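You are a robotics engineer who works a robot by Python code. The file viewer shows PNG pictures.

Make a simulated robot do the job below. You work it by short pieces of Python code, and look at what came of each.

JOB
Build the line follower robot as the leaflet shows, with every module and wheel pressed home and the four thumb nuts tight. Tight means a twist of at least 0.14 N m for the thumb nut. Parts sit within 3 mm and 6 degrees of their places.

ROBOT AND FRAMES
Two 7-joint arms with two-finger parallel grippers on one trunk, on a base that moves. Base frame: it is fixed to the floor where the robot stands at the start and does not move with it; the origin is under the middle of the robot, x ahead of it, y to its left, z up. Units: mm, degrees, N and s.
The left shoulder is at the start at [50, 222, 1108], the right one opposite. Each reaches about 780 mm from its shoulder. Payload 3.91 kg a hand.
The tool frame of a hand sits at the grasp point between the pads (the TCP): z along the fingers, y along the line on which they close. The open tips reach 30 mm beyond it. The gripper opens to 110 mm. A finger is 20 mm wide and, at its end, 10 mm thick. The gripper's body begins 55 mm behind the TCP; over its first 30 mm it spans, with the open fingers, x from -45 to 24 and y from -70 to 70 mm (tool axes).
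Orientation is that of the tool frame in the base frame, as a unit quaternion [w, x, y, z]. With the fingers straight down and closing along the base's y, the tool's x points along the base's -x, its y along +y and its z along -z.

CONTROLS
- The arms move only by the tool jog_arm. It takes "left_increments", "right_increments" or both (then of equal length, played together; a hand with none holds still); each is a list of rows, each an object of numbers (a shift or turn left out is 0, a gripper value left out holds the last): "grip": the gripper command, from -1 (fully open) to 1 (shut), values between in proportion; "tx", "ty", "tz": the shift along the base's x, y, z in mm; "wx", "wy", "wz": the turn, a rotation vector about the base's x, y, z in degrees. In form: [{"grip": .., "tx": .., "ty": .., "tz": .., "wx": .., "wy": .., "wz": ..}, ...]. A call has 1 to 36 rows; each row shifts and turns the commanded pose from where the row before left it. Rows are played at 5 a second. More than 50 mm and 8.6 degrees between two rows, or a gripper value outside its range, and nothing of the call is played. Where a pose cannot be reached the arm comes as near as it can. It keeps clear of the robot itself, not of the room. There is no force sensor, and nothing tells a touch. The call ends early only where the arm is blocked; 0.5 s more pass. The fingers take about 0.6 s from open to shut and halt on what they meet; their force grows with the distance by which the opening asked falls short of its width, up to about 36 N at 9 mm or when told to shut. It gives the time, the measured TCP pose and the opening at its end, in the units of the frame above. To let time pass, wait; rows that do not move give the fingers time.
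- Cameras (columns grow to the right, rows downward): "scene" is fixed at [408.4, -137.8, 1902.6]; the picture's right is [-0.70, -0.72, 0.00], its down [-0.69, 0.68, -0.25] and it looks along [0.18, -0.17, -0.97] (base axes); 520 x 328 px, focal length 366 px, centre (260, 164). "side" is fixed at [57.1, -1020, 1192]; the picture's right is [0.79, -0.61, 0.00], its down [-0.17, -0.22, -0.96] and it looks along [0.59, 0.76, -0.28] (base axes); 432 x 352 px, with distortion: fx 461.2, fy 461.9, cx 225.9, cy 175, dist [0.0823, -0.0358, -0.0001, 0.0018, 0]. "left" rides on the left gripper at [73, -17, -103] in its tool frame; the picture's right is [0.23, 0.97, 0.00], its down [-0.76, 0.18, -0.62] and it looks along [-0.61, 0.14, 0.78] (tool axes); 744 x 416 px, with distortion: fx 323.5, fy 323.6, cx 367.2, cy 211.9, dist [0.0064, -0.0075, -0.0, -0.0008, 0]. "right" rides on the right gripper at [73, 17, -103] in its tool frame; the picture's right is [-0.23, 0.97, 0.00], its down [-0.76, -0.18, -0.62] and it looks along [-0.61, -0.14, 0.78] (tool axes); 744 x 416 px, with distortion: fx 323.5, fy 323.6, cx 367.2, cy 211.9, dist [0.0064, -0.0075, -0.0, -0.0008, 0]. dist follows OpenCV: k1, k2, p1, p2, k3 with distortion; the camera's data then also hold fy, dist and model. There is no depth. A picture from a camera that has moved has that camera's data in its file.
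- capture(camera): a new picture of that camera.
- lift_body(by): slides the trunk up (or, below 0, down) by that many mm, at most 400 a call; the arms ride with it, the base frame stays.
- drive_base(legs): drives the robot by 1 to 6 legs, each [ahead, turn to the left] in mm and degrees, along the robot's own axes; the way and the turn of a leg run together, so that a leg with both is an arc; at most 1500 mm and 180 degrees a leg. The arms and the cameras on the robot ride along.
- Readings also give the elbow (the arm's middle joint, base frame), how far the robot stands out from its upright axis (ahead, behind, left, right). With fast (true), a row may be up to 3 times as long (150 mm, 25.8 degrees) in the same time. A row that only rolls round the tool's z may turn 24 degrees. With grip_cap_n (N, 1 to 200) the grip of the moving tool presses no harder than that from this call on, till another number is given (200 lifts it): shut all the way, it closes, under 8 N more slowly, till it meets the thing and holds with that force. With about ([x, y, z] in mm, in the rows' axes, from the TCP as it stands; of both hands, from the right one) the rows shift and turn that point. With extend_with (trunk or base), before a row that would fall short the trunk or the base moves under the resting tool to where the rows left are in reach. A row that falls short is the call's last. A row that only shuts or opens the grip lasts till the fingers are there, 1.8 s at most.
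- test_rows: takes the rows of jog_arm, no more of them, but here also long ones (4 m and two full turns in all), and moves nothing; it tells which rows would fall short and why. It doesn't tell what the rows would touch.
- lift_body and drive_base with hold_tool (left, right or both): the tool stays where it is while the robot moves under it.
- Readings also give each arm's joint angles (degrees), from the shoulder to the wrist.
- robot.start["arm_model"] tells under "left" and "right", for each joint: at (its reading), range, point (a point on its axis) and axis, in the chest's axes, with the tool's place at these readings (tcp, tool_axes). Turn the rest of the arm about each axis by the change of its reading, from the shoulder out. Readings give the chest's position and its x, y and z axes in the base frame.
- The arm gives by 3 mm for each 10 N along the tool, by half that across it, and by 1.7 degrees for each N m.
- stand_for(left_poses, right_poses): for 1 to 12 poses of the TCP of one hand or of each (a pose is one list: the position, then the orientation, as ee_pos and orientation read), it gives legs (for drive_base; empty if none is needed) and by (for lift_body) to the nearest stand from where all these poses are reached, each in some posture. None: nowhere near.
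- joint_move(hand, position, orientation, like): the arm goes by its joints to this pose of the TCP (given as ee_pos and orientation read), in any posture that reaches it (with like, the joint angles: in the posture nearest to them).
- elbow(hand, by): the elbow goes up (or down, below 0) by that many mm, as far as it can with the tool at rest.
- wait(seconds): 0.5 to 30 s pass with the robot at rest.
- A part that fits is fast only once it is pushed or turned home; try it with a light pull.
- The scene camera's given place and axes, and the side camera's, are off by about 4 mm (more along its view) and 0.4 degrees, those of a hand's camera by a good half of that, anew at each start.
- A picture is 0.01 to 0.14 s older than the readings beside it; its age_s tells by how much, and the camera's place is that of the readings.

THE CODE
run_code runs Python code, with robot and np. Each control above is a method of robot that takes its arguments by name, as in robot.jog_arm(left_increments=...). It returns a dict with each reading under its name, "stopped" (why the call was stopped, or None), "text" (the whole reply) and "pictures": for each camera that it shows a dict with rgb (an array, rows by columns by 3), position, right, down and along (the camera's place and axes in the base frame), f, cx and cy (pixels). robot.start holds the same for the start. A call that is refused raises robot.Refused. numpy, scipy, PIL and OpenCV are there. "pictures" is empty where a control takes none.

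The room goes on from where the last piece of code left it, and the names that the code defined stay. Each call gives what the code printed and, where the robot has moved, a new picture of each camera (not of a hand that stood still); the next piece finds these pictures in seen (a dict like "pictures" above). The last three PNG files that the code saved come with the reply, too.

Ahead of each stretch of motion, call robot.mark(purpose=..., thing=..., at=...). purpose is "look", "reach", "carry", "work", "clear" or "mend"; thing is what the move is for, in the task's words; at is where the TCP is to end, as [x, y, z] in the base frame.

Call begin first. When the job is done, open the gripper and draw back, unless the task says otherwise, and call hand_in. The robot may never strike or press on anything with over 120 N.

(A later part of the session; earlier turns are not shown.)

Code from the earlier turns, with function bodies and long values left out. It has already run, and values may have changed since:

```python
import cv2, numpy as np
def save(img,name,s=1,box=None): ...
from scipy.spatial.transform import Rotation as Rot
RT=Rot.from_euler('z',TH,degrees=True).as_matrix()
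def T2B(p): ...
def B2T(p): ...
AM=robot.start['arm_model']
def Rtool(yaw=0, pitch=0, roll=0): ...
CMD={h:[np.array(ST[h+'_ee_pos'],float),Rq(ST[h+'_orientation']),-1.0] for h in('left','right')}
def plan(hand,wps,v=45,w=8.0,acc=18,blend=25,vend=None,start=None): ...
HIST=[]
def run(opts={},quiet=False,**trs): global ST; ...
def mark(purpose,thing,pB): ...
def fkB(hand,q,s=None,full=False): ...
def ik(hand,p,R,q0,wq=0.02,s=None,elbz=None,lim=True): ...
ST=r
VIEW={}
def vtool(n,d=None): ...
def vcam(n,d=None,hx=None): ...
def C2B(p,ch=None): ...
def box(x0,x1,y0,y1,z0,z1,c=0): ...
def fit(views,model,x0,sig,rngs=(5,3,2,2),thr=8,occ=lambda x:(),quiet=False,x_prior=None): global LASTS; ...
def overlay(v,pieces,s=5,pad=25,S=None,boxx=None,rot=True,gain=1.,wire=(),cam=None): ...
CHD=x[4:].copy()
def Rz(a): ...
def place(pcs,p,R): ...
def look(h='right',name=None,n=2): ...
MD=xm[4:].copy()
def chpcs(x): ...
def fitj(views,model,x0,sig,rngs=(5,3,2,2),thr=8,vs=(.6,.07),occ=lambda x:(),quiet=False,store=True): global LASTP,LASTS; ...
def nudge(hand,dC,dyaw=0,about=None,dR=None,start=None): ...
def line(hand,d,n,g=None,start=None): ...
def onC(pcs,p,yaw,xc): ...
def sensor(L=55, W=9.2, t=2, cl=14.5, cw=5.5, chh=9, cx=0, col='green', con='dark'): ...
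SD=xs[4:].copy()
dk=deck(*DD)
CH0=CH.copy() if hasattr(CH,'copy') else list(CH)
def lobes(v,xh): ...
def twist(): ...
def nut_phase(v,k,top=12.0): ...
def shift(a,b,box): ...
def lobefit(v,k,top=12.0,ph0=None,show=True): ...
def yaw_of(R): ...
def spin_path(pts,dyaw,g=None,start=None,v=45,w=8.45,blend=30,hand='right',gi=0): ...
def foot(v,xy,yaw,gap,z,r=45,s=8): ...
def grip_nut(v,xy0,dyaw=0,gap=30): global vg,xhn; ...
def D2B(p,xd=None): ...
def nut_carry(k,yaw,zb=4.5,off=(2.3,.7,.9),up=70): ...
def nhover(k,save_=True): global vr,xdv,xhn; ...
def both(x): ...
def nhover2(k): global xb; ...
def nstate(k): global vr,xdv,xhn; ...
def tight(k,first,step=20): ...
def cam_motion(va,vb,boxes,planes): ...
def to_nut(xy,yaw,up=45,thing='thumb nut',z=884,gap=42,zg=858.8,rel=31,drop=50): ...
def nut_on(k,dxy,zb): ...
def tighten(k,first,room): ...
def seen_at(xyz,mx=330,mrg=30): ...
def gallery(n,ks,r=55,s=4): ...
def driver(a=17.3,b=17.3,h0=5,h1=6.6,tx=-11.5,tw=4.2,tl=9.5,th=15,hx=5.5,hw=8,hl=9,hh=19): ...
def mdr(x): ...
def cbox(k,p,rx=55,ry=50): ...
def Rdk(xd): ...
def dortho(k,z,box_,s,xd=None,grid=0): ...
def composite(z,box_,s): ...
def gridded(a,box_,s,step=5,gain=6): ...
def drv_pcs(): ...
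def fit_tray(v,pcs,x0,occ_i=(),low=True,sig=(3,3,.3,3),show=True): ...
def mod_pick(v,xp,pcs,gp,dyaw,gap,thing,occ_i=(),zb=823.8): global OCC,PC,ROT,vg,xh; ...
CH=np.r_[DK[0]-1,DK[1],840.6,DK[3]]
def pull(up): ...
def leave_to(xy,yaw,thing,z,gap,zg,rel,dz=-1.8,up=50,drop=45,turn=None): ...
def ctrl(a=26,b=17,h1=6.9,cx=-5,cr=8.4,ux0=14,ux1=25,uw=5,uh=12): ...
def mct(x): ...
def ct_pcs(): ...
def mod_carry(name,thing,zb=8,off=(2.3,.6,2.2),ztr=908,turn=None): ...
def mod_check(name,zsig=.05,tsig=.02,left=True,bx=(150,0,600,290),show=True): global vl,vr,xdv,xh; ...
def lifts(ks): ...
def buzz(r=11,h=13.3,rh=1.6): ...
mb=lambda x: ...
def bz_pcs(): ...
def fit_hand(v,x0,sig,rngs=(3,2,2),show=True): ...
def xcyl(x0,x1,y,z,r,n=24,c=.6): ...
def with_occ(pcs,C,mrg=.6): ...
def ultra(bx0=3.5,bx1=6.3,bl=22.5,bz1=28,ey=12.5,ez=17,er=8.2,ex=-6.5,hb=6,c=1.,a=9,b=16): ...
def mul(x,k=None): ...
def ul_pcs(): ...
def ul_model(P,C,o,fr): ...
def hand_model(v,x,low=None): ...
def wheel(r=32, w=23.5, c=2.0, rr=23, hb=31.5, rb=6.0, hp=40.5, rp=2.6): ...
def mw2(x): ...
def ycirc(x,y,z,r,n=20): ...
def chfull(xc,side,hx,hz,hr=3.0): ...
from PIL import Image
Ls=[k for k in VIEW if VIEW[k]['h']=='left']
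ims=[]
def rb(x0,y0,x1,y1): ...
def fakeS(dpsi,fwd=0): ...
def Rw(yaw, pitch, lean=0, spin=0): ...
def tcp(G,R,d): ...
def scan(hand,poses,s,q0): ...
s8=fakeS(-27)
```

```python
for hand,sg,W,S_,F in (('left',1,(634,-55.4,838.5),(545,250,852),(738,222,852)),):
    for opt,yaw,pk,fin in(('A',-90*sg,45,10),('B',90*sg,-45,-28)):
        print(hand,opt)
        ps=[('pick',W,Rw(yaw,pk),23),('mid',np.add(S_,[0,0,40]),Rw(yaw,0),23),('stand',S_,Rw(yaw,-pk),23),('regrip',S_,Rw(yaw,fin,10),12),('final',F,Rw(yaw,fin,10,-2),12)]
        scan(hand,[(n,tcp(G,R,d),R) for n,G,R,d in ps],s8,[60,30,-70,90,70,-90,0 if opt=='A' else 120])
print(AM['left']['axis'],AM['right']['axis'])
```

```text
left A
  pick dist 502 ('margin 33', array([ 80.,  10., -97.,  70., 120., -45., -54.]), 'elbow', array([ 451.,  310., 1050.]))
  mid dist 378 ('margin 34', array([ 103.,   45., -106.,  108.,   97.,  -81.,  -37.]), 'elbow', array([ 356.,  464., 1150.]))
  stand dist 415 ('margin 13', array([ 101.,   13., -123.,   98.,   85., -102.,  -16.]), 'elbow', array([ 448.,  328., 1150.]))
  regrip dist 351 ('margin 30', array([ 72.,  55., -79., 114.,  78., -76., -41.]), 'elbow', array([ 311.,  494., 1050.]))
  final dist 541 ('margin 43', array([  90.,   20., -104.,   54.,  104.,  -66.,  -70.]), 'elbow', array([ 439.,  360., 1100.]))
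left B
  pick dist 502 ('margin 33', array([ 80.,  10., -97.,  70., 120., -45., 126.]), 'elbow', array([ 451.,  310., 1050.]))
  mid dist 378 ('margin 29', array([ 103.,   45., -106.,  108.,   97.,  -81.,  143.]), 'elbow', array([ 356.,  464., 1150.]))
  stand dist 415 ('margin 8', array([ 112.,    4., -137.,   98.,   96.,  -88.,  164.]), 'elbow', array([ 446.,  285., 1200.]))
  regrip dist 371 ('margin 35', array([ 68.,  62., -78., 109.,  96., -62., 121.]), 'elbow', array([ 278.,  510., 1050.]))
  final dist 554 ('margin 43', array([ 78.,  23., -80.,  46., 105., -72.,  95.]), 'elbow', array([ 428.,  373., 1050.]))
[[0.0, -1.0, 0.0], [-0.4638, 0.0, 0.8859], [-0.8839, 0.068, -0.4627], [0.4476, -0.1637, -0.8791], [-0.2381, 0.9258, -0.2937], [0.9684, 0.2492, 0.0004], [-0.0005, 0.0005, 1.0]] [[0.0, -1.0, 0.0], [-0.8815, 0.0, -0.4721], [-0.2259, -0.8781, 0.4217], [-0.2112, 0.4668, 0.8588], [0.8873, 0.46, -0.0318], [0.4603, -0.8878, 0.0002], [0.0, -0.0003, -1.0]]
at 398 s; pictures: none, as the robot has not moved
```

```python
trR=line('right',[0,0,-2.6],2);trL=line('left',[0,0,2.4],2)
mark('work','line sensor',trL[-1][0]);run(right=trR,left=trL)
vl=look('left');vr=look('right');print(vl,vr)
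for k in [vl]:
    print(k,'lip L',shift('L206',k,rb(305,270,335,292)),'lip R',shift('L206',k,rb(398,287,422,310)),'board L',shift('L206',k,rb(245,240,290,275)),'board R',shift('L206',k,rb(465,288,510,325)))
ims=[]
for k in ['L206','L336',vl]:
    im=np.rot90(VIEW[k]['rgb'],2)[225:335,290:450].copy()
    im=cv2.resize(im,None,fx=4,fy=4,interpolation=cv2.INTER_CUBIC);cv2.putText(im,k,(5,25),0,.9,(255,255,0),2);ims.append(im)
Image.fromarray(np.hstack(ims)).save('a.png')
print('far shift',shift('L336',vl,rb(540,200,625,275)),shift('L336',vl,rb(10,110,180,215)))
```

```text
right T [651.38 134.92 921.5 ] read-cmd [2.76 1.1  2.04] rot [-0.11 -0.01  0.53] gap 43.8 q [76.8, 38.8, -69.9, 92.0, 80.0, -102.0, 86.5]
left T [580.96 135.78 874.2 ] read-cmd [0.09 0.28 0.07] rot [-0.05  0.02  0.23] gap 28.8 q [104.7, -7.2, -124.1, 102.0, 33.7, -50.0, 109.8]
L337 R338
L337 lip L [ 0.46 -3.46] lip R [-0.18  3.88] board L [0.3 0. ] board R [-0.01  0.67]
far shift [ 0.55 -2.34] [ 0.2  -0.77]
at 399 s; pictures: scene, side, a.png
```

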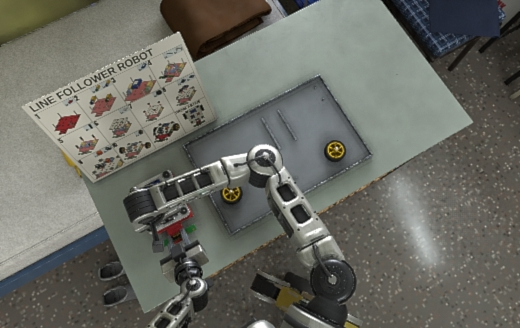

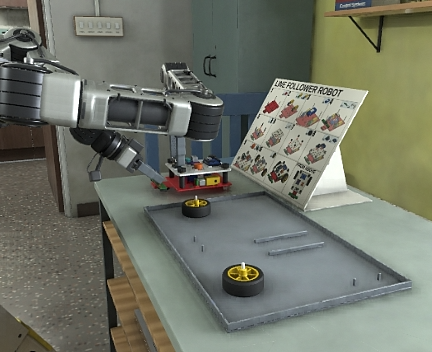

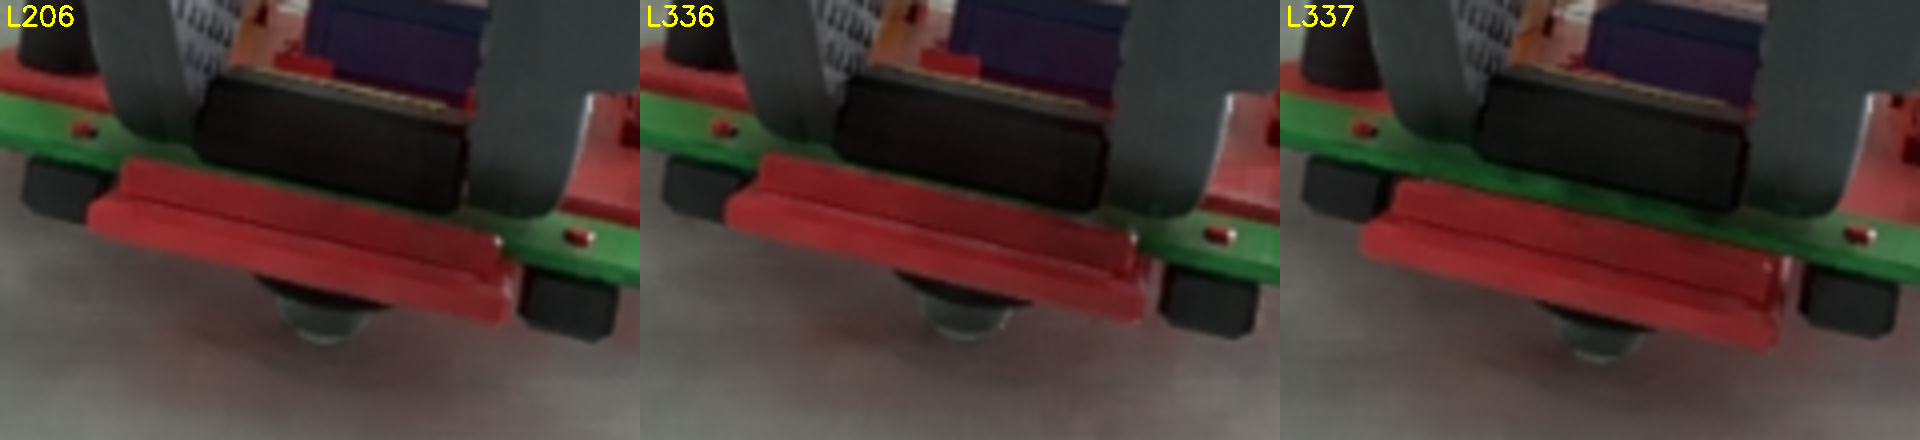

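```python
ims=[]
for k in ['R335',vr]:
    im=np.rot90(VIEW[k]['rgb'],2)[310:416,270:530].copy()
    im=cv2.resize(im,None,fx=6,fy=6,interpolation=cv2.INTER_CUBIC);cv2.putText(im,k,(5,25),0,.9,(255,255,0),2);ims.append(im)
Image.fromarray(np.vstack(ims)).save('a.png')
save(np.rot90(VIEW[vl]['rgb'],2).copy(),'b.png',5,(230,130,530,335))
# history of the first press of the sensor
for i,(c,r) in enumerate(HIST):
    p=B2T(c['right'][0])
    if 585<p[0]<615 and 120<p[1]<150 and p[2]<910: print(i,r['time_s'],p.round(1),B2T(r['right_ee_pos']).round(1),r['right_finger_gap'],B2T(c['left'][0]).round(1),r['left_finger_gap'])
```

```text
32 92.6 [599.4 133.9 884.6] [600.9 134.8 884.2] 10.8 [641.8 202.  880.3] 3.9
33 94.3 [597.4 132.4 868.9] [598.4 133.1 873.8] 10.8 [641.8 202.  880.3] 3.9
34 94.9 [597.4 132.4 866.4] [598.3 133.1 873.6] 10.8 [641.8 202.  880.3] 3.9
35 95.7 [597.4 132.4 876.6] [598.6 133.3 874.1] 10.9 [641.8 202.  880.3] 3.9
at 399 s; pictures: a.png, b.png
```

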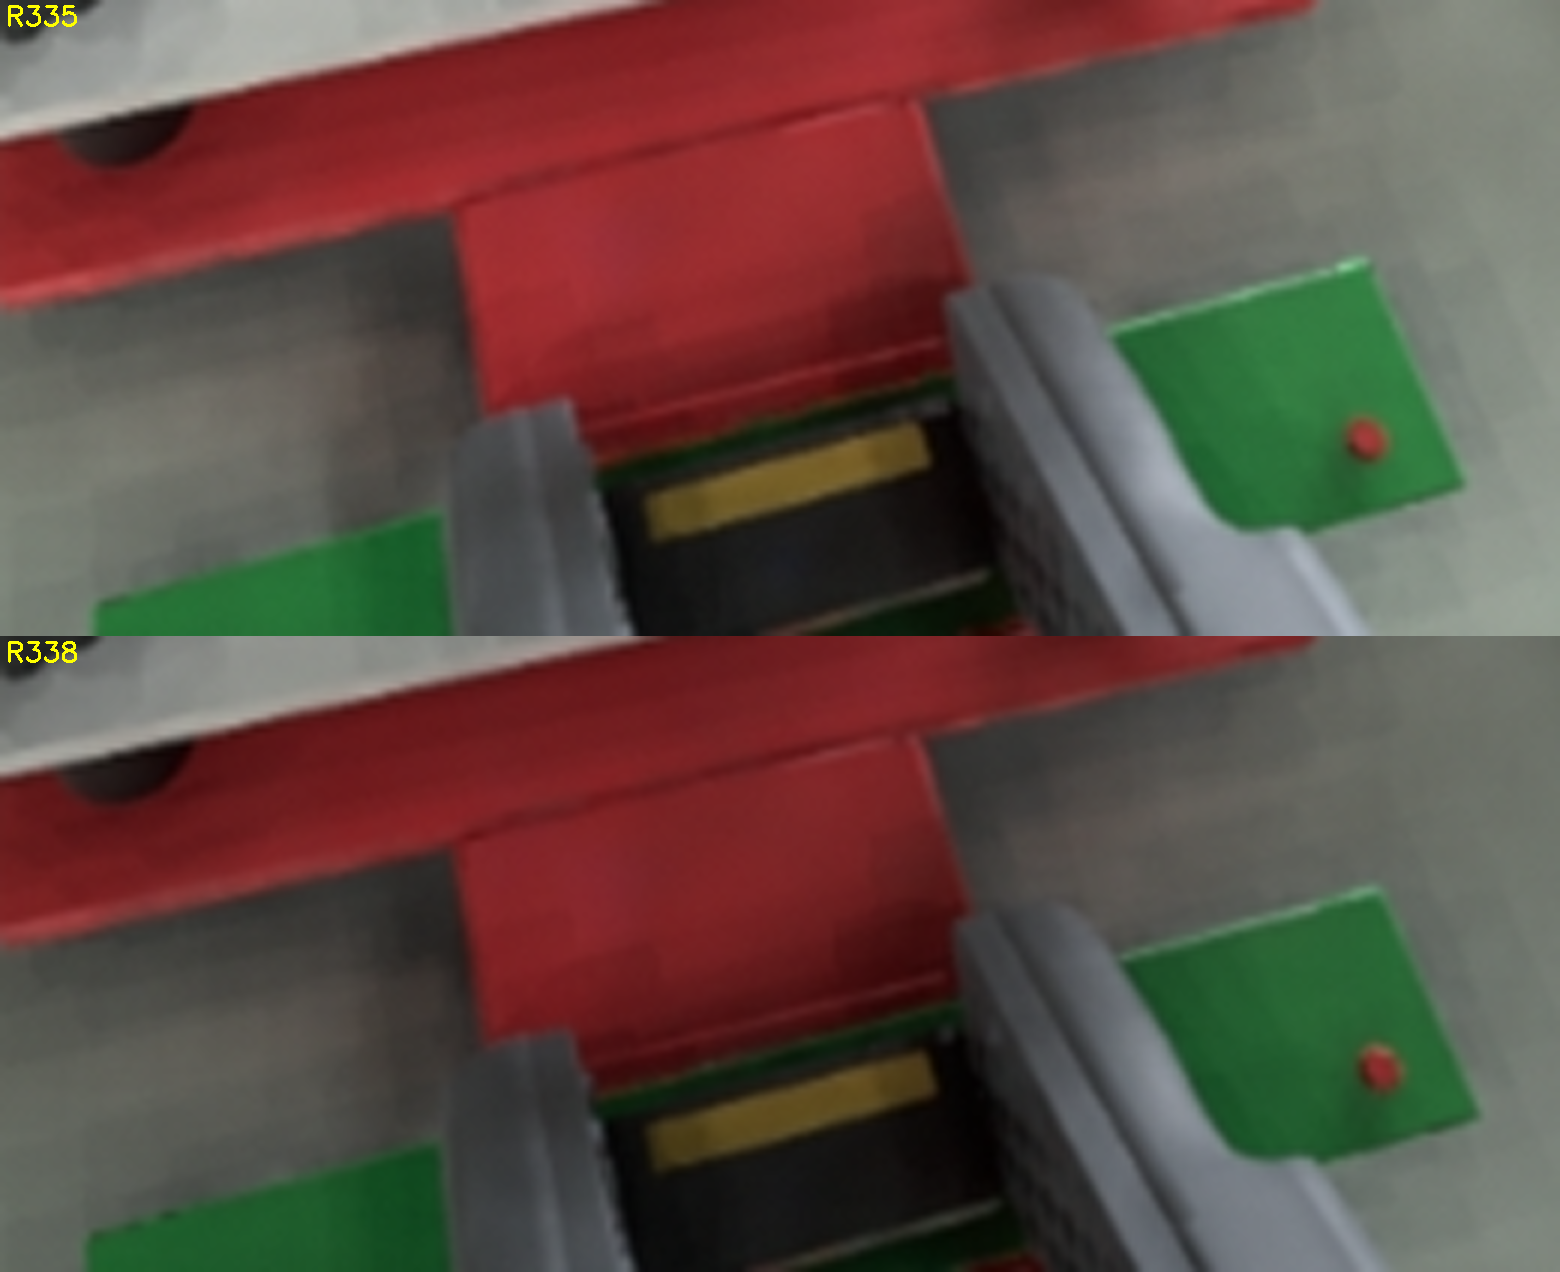

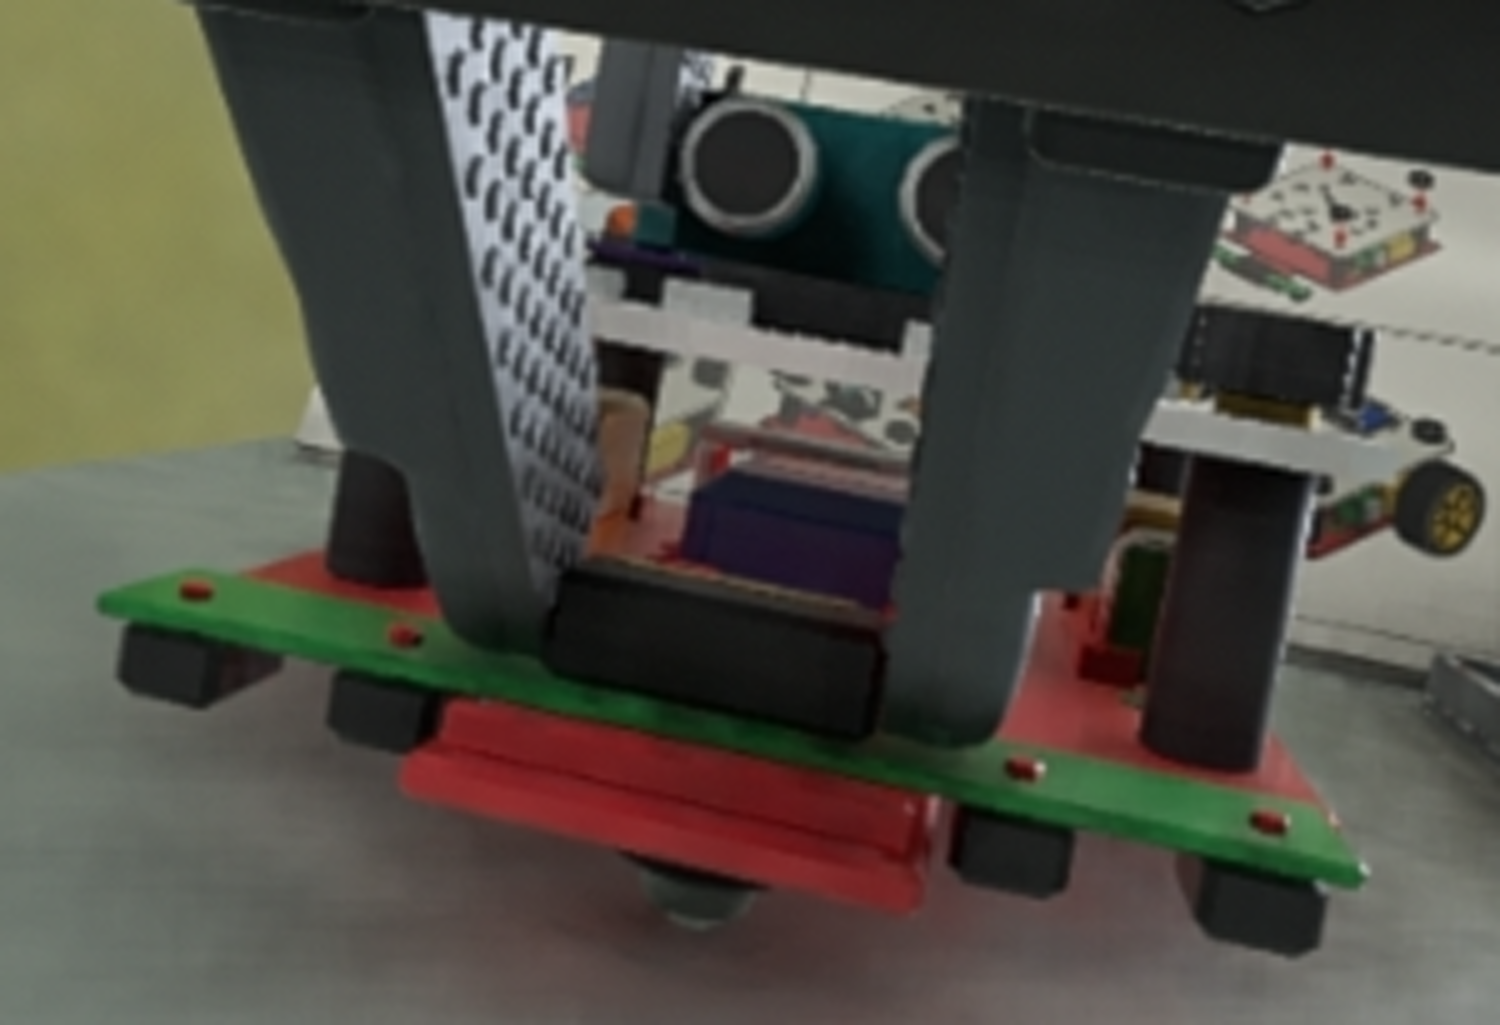

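```python
def senpcs(x): # x: chassis(6), sensor in chassis frame: x,y,z,yaw,roll,pitch
    xc=x[:6];s=place(sensor(*SD,col='green',con=None),np.zeros(3),Rot.from_rotvec([x[10],x[11],0],degrees=True).as_matrix())
    return onC(s,x[6:9],x[9],xc)
def rails(xc): return onC([(box(-118.2,-115.6,-20,20,0,4,.2),None),(box(-95.8,-93.2,-20,20,0,4,.2),None)],(0,0,0),0,xc)
def fingers(v,gap):
    P,R=vtool(v);return [box(-11,11,s*(gap/2-.5),s*(gap/2+15),-60,31)@R.T+P for s in(-1,1)]
def senfit(vr,vl,x0):
    def model(x,T):
        pr=with_occ(chpcs(x[:6])[:2]+senpcs(x)+onC(dk[:1],(1.05,-.4,38.9),0,x[:6]),vcam(vr)['position'])
        pl=with_occ(chpcs(x[:6])[:2]+senpcs(x),vcam(vl)['position'])
        return {vr:pr,vl:pl}
    return fitj([vr,vl],model,x0,[2,2,2,1,.5,.5,2,2,2,1,1,1],rngs=(4,3,2),occ=lambda x:fingers(vl,28.8),store=False)
x0=np.r_[CH,0,0,-105.7,-.15,4.1,0,0,0]
xs1=senfit(vr,vl,x0)
Image.fromarray(np.vstack([overlay(vr,LASTP[vr],5,boxx=rb(250,270,550,416),S=LASTS[vr]),overlay(vl,LASTP[vl],5,boxx=rb(230,200,530,335),S=LASTS[vl])])).save('a.png')
x0[8]=1.4;xs0=senfit('R335','L336',x0)
```

```text
fitj [ 703.94  133.9   839.6    -1.62    0.04    0.65 -105.73   -0.14    4.75    1.12   -0.23   -2.35] {'R338': (309, 0.16, array([-0.09,  0.09, -0.01, -0.03, -0.11, -0.02])), 'L337': (213, 0.08, array([ 0.15, -0.28,  0.1 ,  0.03,  0.08,  0.01]))}
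fitj [ 704.94  133.1   839.43   -1.75    0.06    0.6  -105.75   -0.08    1.94    1.16   -0.22   -2.77] {'R335': (310, 0.18, array([ 0.45,  0.41, -0.05, -0.01, -0.13, -0.03])), 'L336': (176, 0.1, array([-0.46, -0.54,  0.15,  0.01,  0.09,  0.02]))}
at 399 s; pictures: a.png
```

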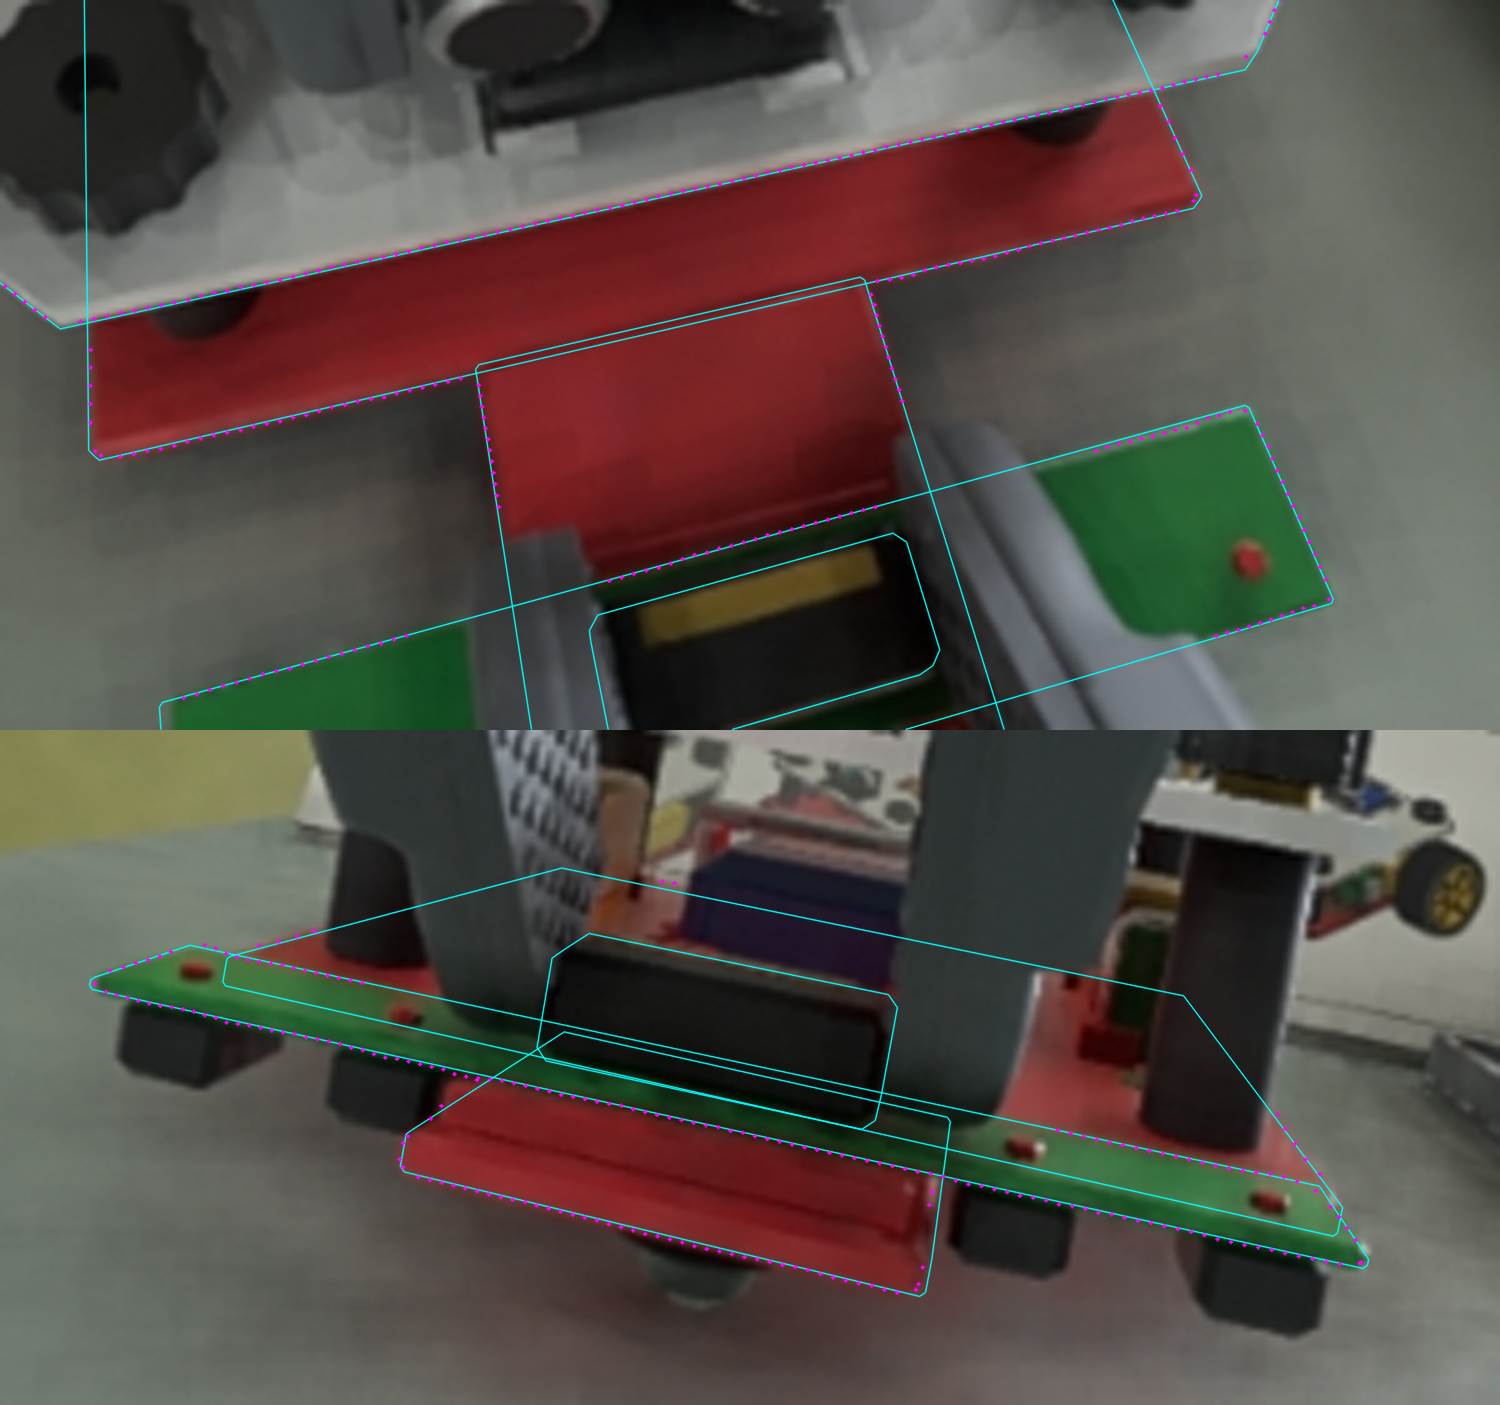

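```python
SC=C2B((-105.7,-.15,5))
p1,R1=nudge('left',(0,0,3.3),about=SC,dR=[0,2.0,-1.1])
trL=plan('left',[(p1,R1,1.0)],v=2.5,acc=3);trR=line('right',[0,0,-2.0],len(trL))
mark('mend','line sensor',p1);run(left=trL,right=trR)
vl=look('left');vr=look('right');x0=xs1.copy();x0[8:]=[8,0,0,0];xs2=senfit(vr,vl,x0)
Image.fromarray(np.vstack([overlay(vr,LASTP[vr],5,boxx=rb(250,270,550,416),S=LASTS[vr]),overlay(vl,LASTP[vl],5,boxx=rb(230,200,530,335),S=LASTS[vl])])).save('a.png')
```

```text
left T [583.22 135.85 877.8 ] read-cmd [ 1.34  0.04 -0.26] rot [-0.02 -0.1   0.09] gap 28.8 q [106.3, -7.2, -123.9, 101.3, 37.8, -47.2, 106.6]
right T [651.38 134.92 921.5 ] read-cmd [2.76 1.1  4.04] rot [0.   0.   0.53] gap 43.8 q [76.8, 38.8, -69.9, 92.0, 80.0, -102.0, 86.4]
fitj [ 704.07  133.79  839.31   -1.67   -0.      0.68 -105.46   -0.76    8.36    0.08   -0.05   -0.82] {'R340': (307, 0.16, array([ 0.01, -0.07, -0.2 , -0.04, -0.09, -0.03])), 'L339': (222, 0.18, array([-0.02,  0.09,  0.22,  0.03,  0.08,  0.03]))}
at 399 s; pictures: scene, left, side, a.png
```

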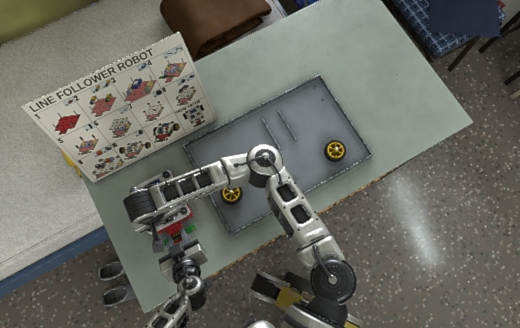

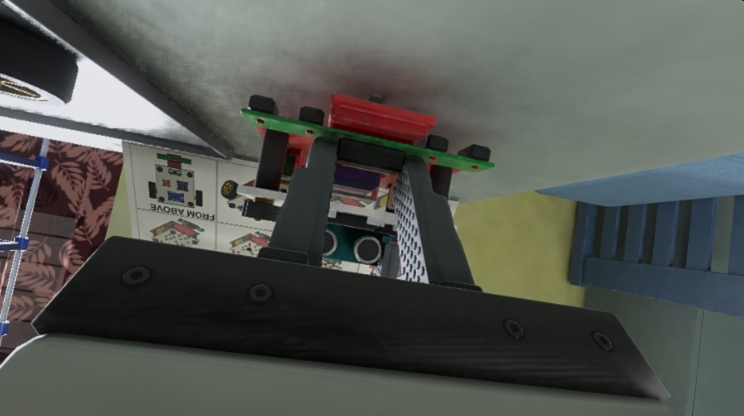

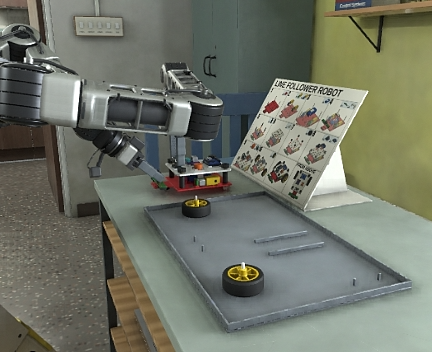

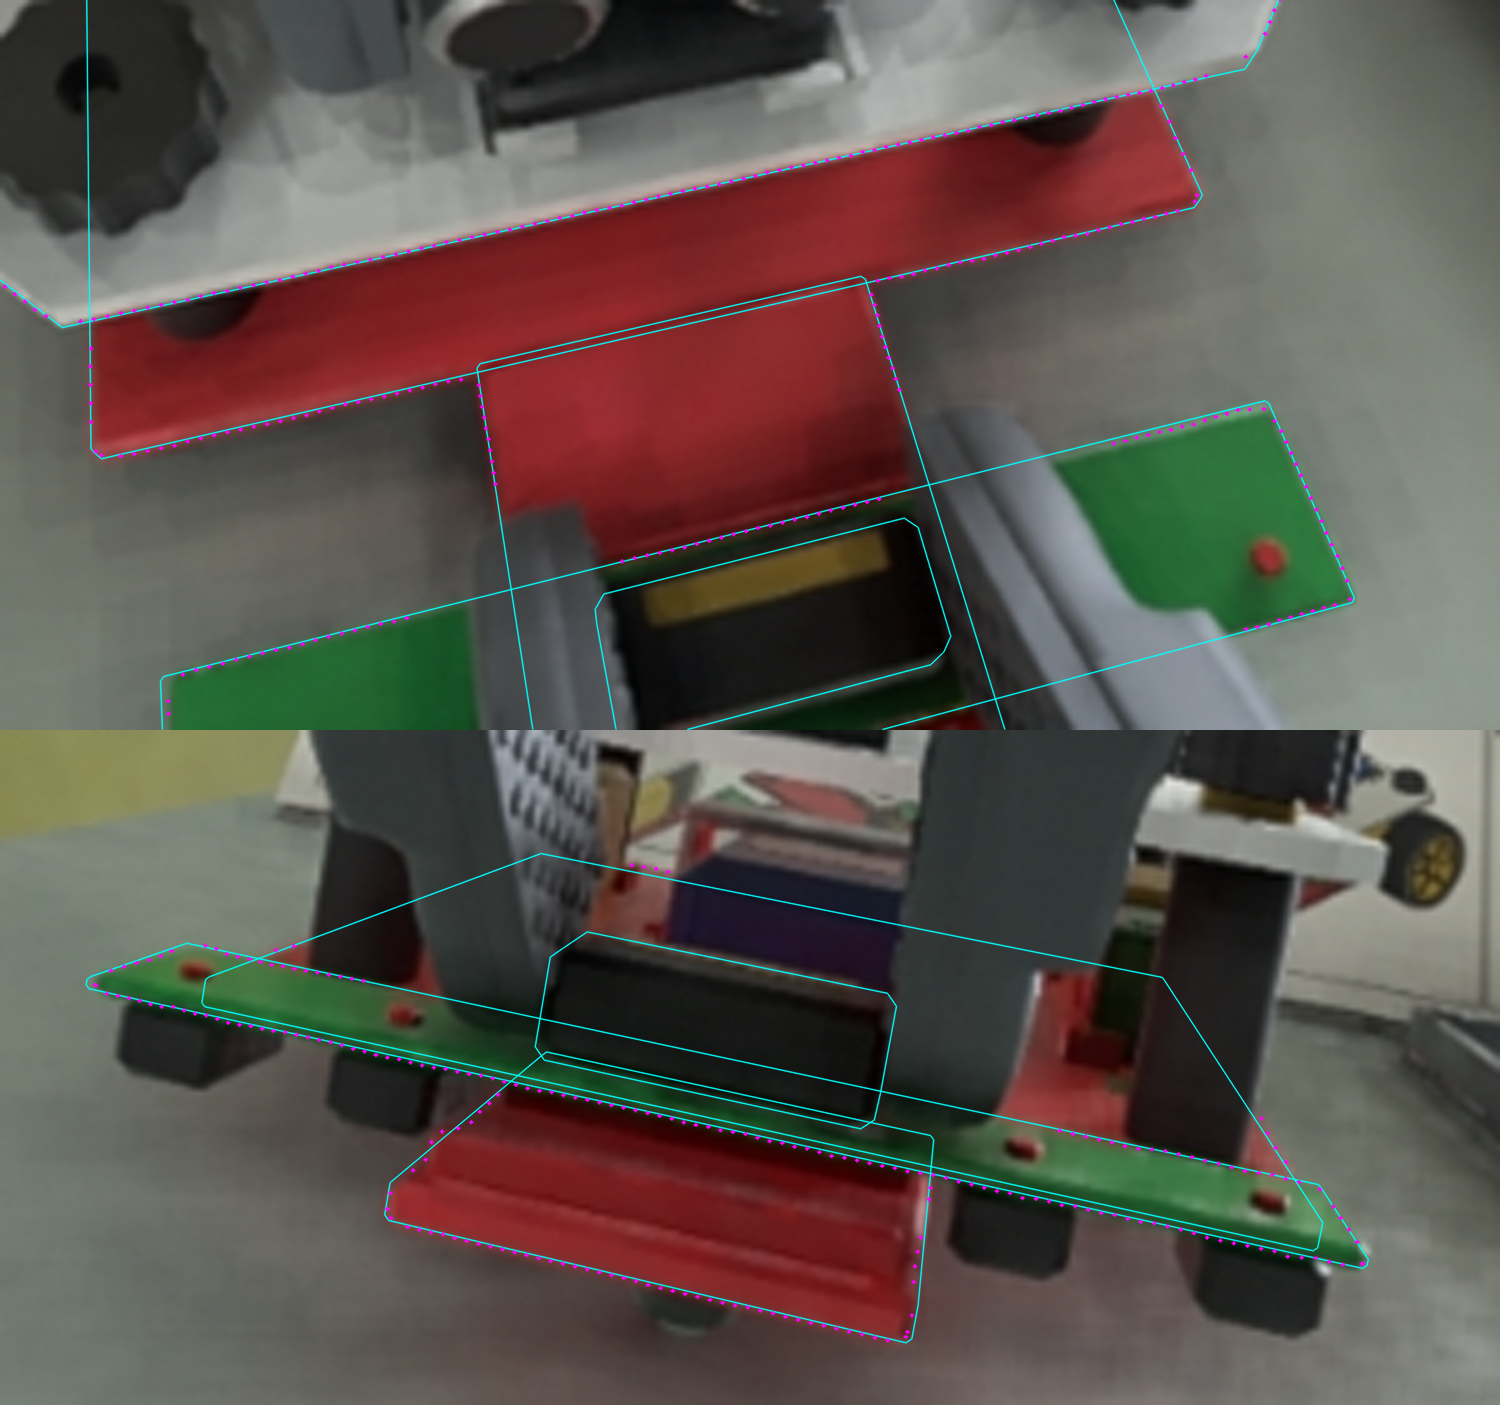

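```python
p1,R1=nudge('left',(-.2,.6,-7.0))
trL=plan('left',[(p1,R1,1.0)],v=2.5,acc=3)
mark('mend','line sensor',p1);run(left=trL)
vl=look('left');vr=look('right');x0=xs2.copy();x0[6:]=[-105.7,-.15,2,0,0,0];xs3=senfit(vr,vl,x0)
Image.fromarray(np.vstack([overlay(vr,LASTP[vr],5,boxx=rb(250,270,550,416),S=LASTS[vr]),overlay(vl,LASTP[vl],5,boxx=rb(230,200,530,335),S=LASTS[vl])])).save('a.png')
```

```text
left T [582.93 135.78 872.1 ] read-cmd [ 1.22 -0.64  1.04] rot [-0.06 -0.26 -0.07] gap 28.8 q [105.0, -7.1, -124.2, 101.1, 36.1, -47.5, 107.1]
fitj [ 704.2   133.67  839.57   -1.65    0.01    0.67 -106.16   -0.26    1.84   -0.1    -0.1    -1.19] {'R342': (310, 0.16, array([ 0.13, -0.17,  0.06, -0.03, -0.1 , -0.02])), 'L341': (175, 0.19, array([-0.13,  0.18, -0.08,  0.03,  0.1 ,  0.02]))}
at 400 s; pictures: scene, left, side, a.png
```

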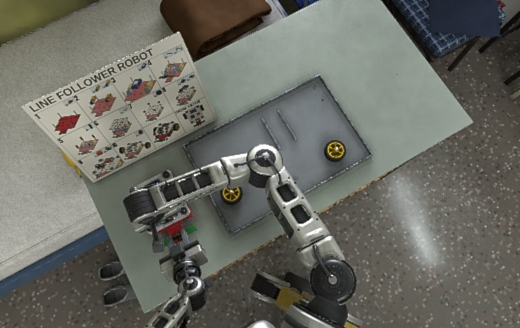

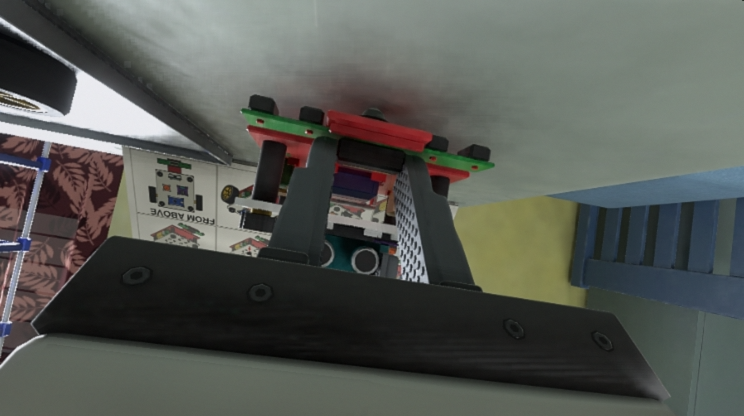

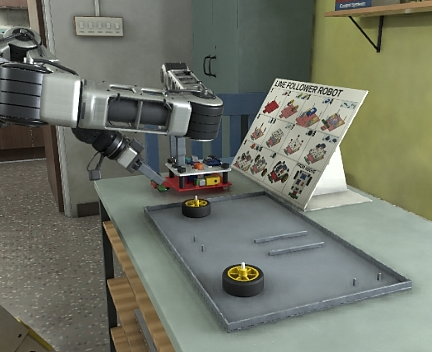

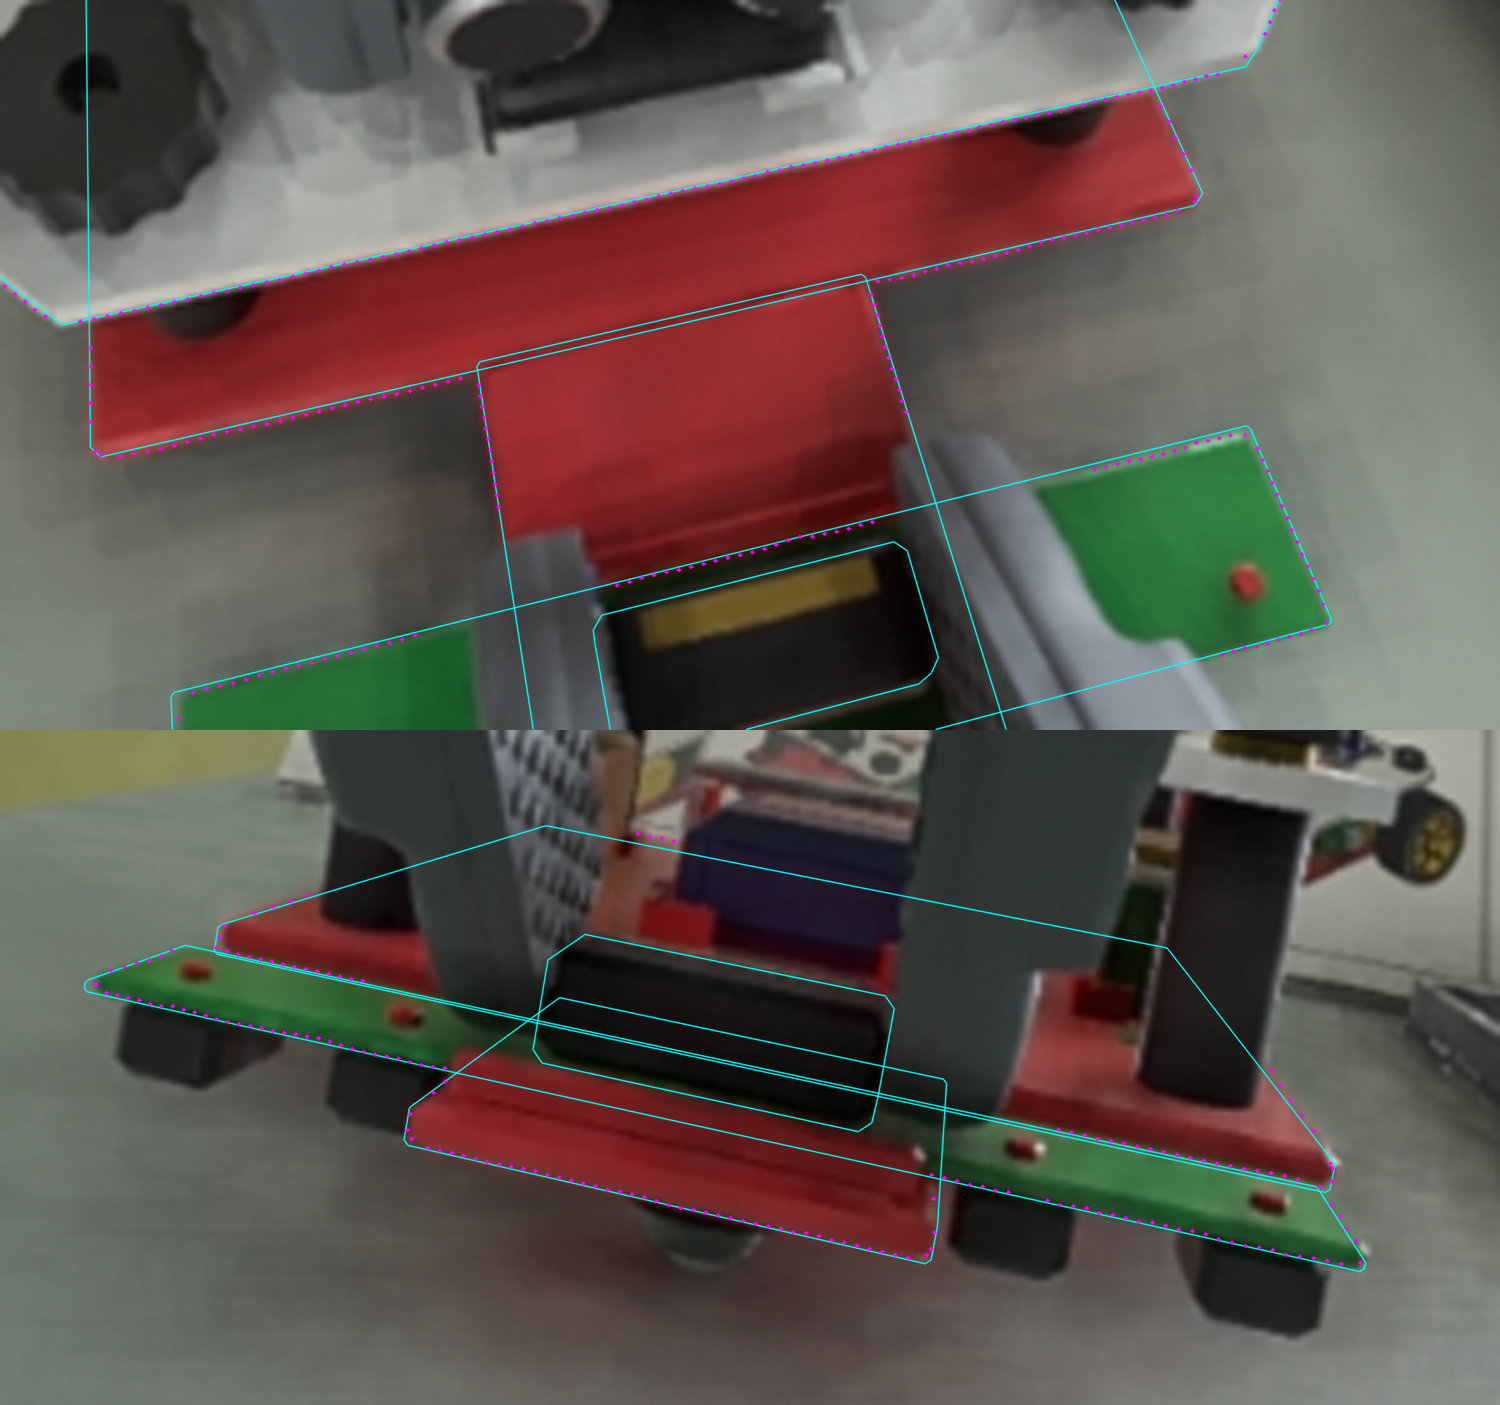

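```python
PL0=CMD['left'][0].copy();RL0=CMD['left'][1].copy()
p1,R1=nudge('left',(2.0,0.1,-5.8))
trL=plan('left',[(p1,R1,1.0)],v=2.5,acc=3);trL+=[trL[-1]]
mark('work','line sensor',p1);run(left=trL)
vl=look('left');vr=look('right');xs4=senfit(vr,vl,xs3)
ims=[]
for k in ['L206','L341',vl]:
    im=np.rot90(VIEW[k]['rgb'],2)[225:335,290:450].copy()
    im=cv2.resize(im,None,fx=4,fy=4,interpolation=cv2.INTER_CUBIC);cv2.putText(im,k,(5,25),0,.9,(255,255,0),2);ims.append(im)
Image.fromarray(np.hstack(ims)).save('a.png')
for k in ['L341',vl]:
    print(k,'lip L',shift('L206',k,rb(305,270,335,292)),'lip R',shift('L206',k,rb(398,287,422,310)),'board L',shift('L206',k,rb(245,240,290,275)),'board R',shift('L206',k,rb(465,288,510,325)))
```

```text
left T [582.65 136.84 870.6 ] read-cmd [-1.06  0.4   5.34] rot [ 0.07 -0.87  0.09] gap 28.8 q [104.3, -7.0, -124.3, 101.0, 34.8, -48.0, 107.5]
fitj [ 704.43  133.75  839.71   -1.6     0.05    0.64 -105.72    0.38    0.83   -0.04    0.01   -2.22] {'R344': (302, 0.18, array([ 0.43, -0.17,  0.16, -0.03, -0.11, -0.01])), 'L343': (178, 0.21, array([-0.45,  0.17, -0.17,  0.03,  0.11,  0.01]))}
L341 lip L [0.53 0.56] lip R [-0.23  0.63] board L [0.36 0.22] board R [-0.14  0.8 ]
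L343 lip L [-0.78  1.79] lip R [-1.09  2.42] board L [0.3  0.22] board R [-0.14  0.86]
at 401 s; pictures: scene, side, a.png
```

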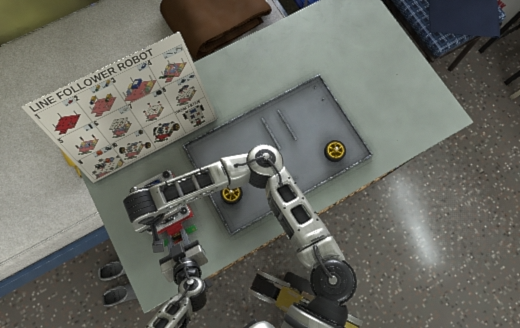

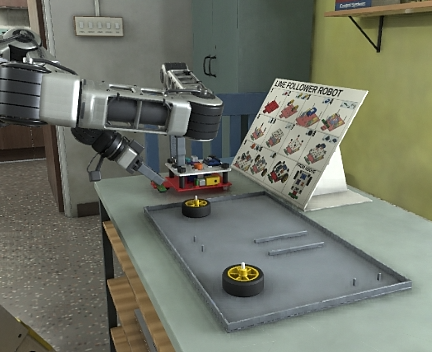

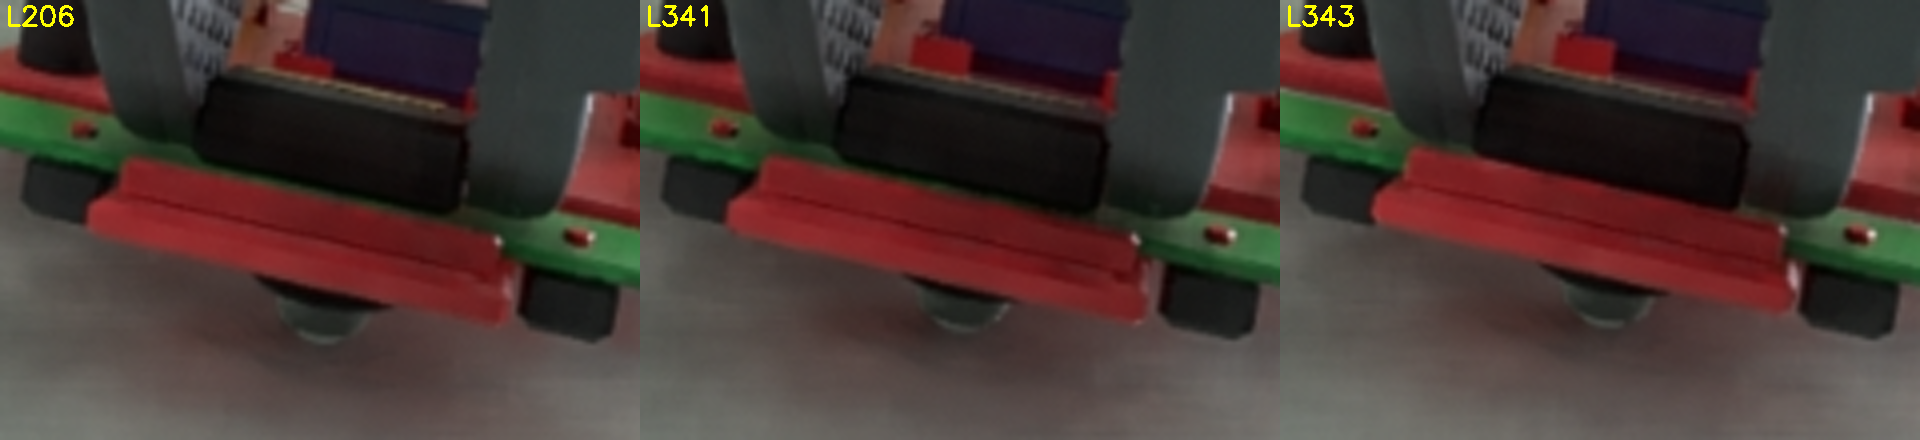

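```python
def senfit1(vl,x0,gap=None):
    def model(x): return with_occ(chpcs(x[:6])[:2]+senpcs(x),vcam(vl)['position'])
    return fit([vl],model,x0,[2,2,2,1,.3,.3,.2,2,2,1,1,2],rngs=(4,3,2),occ=lambda x:fingers(vl,gap))
ims=[]
for k in ['L198','L204']:
    xx=senfit1(k,np.r_[704.6,133.9,840.2,-.55,0,0,-105.7,-.15,1.,0,0,0],44)
    ims.append(overlay(k,chpcs(xx[:6])[:2]+senpcs(xx),6,boxx=rb(240,215,510,325),S=LASTS[k]))
for k in ['L206','L341',vl]:
    xx=senfit1(k,np.r_[704.6,133.9,840.2,-1.2,0,0,-105.7,-.15,1.,0,0,0],28.8)
ims.append(cv2.resize(np.rot90(VIEW['L204']['rgb'],2)[215:325,240:510].copy(),None,fx=6,fy=6,interpolation=cv2.INTER_CUBIC))
Image.fromarray(np.vstack(ims[1:])).save('a.png')
for i,(c,r) in enumerate(HIST):
    if 88<r['time_s']<98: print(i,r['time_s'],B2T(c['right'][0]).round(1),B2T(r['right_ee_pos']).round(1),r['right_finger_gap'])
```

```text
fit [ 705.24  134.26  838.18   -0.95   -0.19    0.57 -105.64   -0.33    2.16   -0.14    0.19   -3.41] {'L198': (226, 0.17)}
fit [ 705.78  134.51  838.88   -1.02   -0.11    0.52 -105.64   -0.33    2.14   -0.33    0.14   -3.45] {'L204': (226, 0.17)}
fit [ 704.92  135.63  840.51   -0.97    0.03    0.12 -105.73   -0.16    2.1     0.02    0.01   -2.53] {'L206': (177, 0.19)}
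fit [ 705.3   133.5   840.73   -1.8    -0.07   -0.01 -105.85   -0.94    1.74    0.5     0.13   -0.95] {'L341': (174, 0.16)}
fit [ 705.89  133.65  840.93   -1.79   -0.01   -0.03 -105.77   -0.16    0.82    0.21    0.11   -1.93] {'L343': (175, 0.2)}
31 88.3 [ 727.9 -151.5  863.6] [ 728.5 -151.2  863.3] 10.8
32 92.6 [599.4 133.9 884.6] [600.9 134.8 884.2] 10.8
33 94.3 [597.4 132.4 868.9] [598.4 133.1 873.8] 10.8
34 94.9 [597.4 132.4 866.4] [598.3 133.1 873.6] 10.8
35 95.7 [597.4 132.4 876.6] [598.6 133.3 874.1] 10.9
at 401 s; pictures: a.png
```

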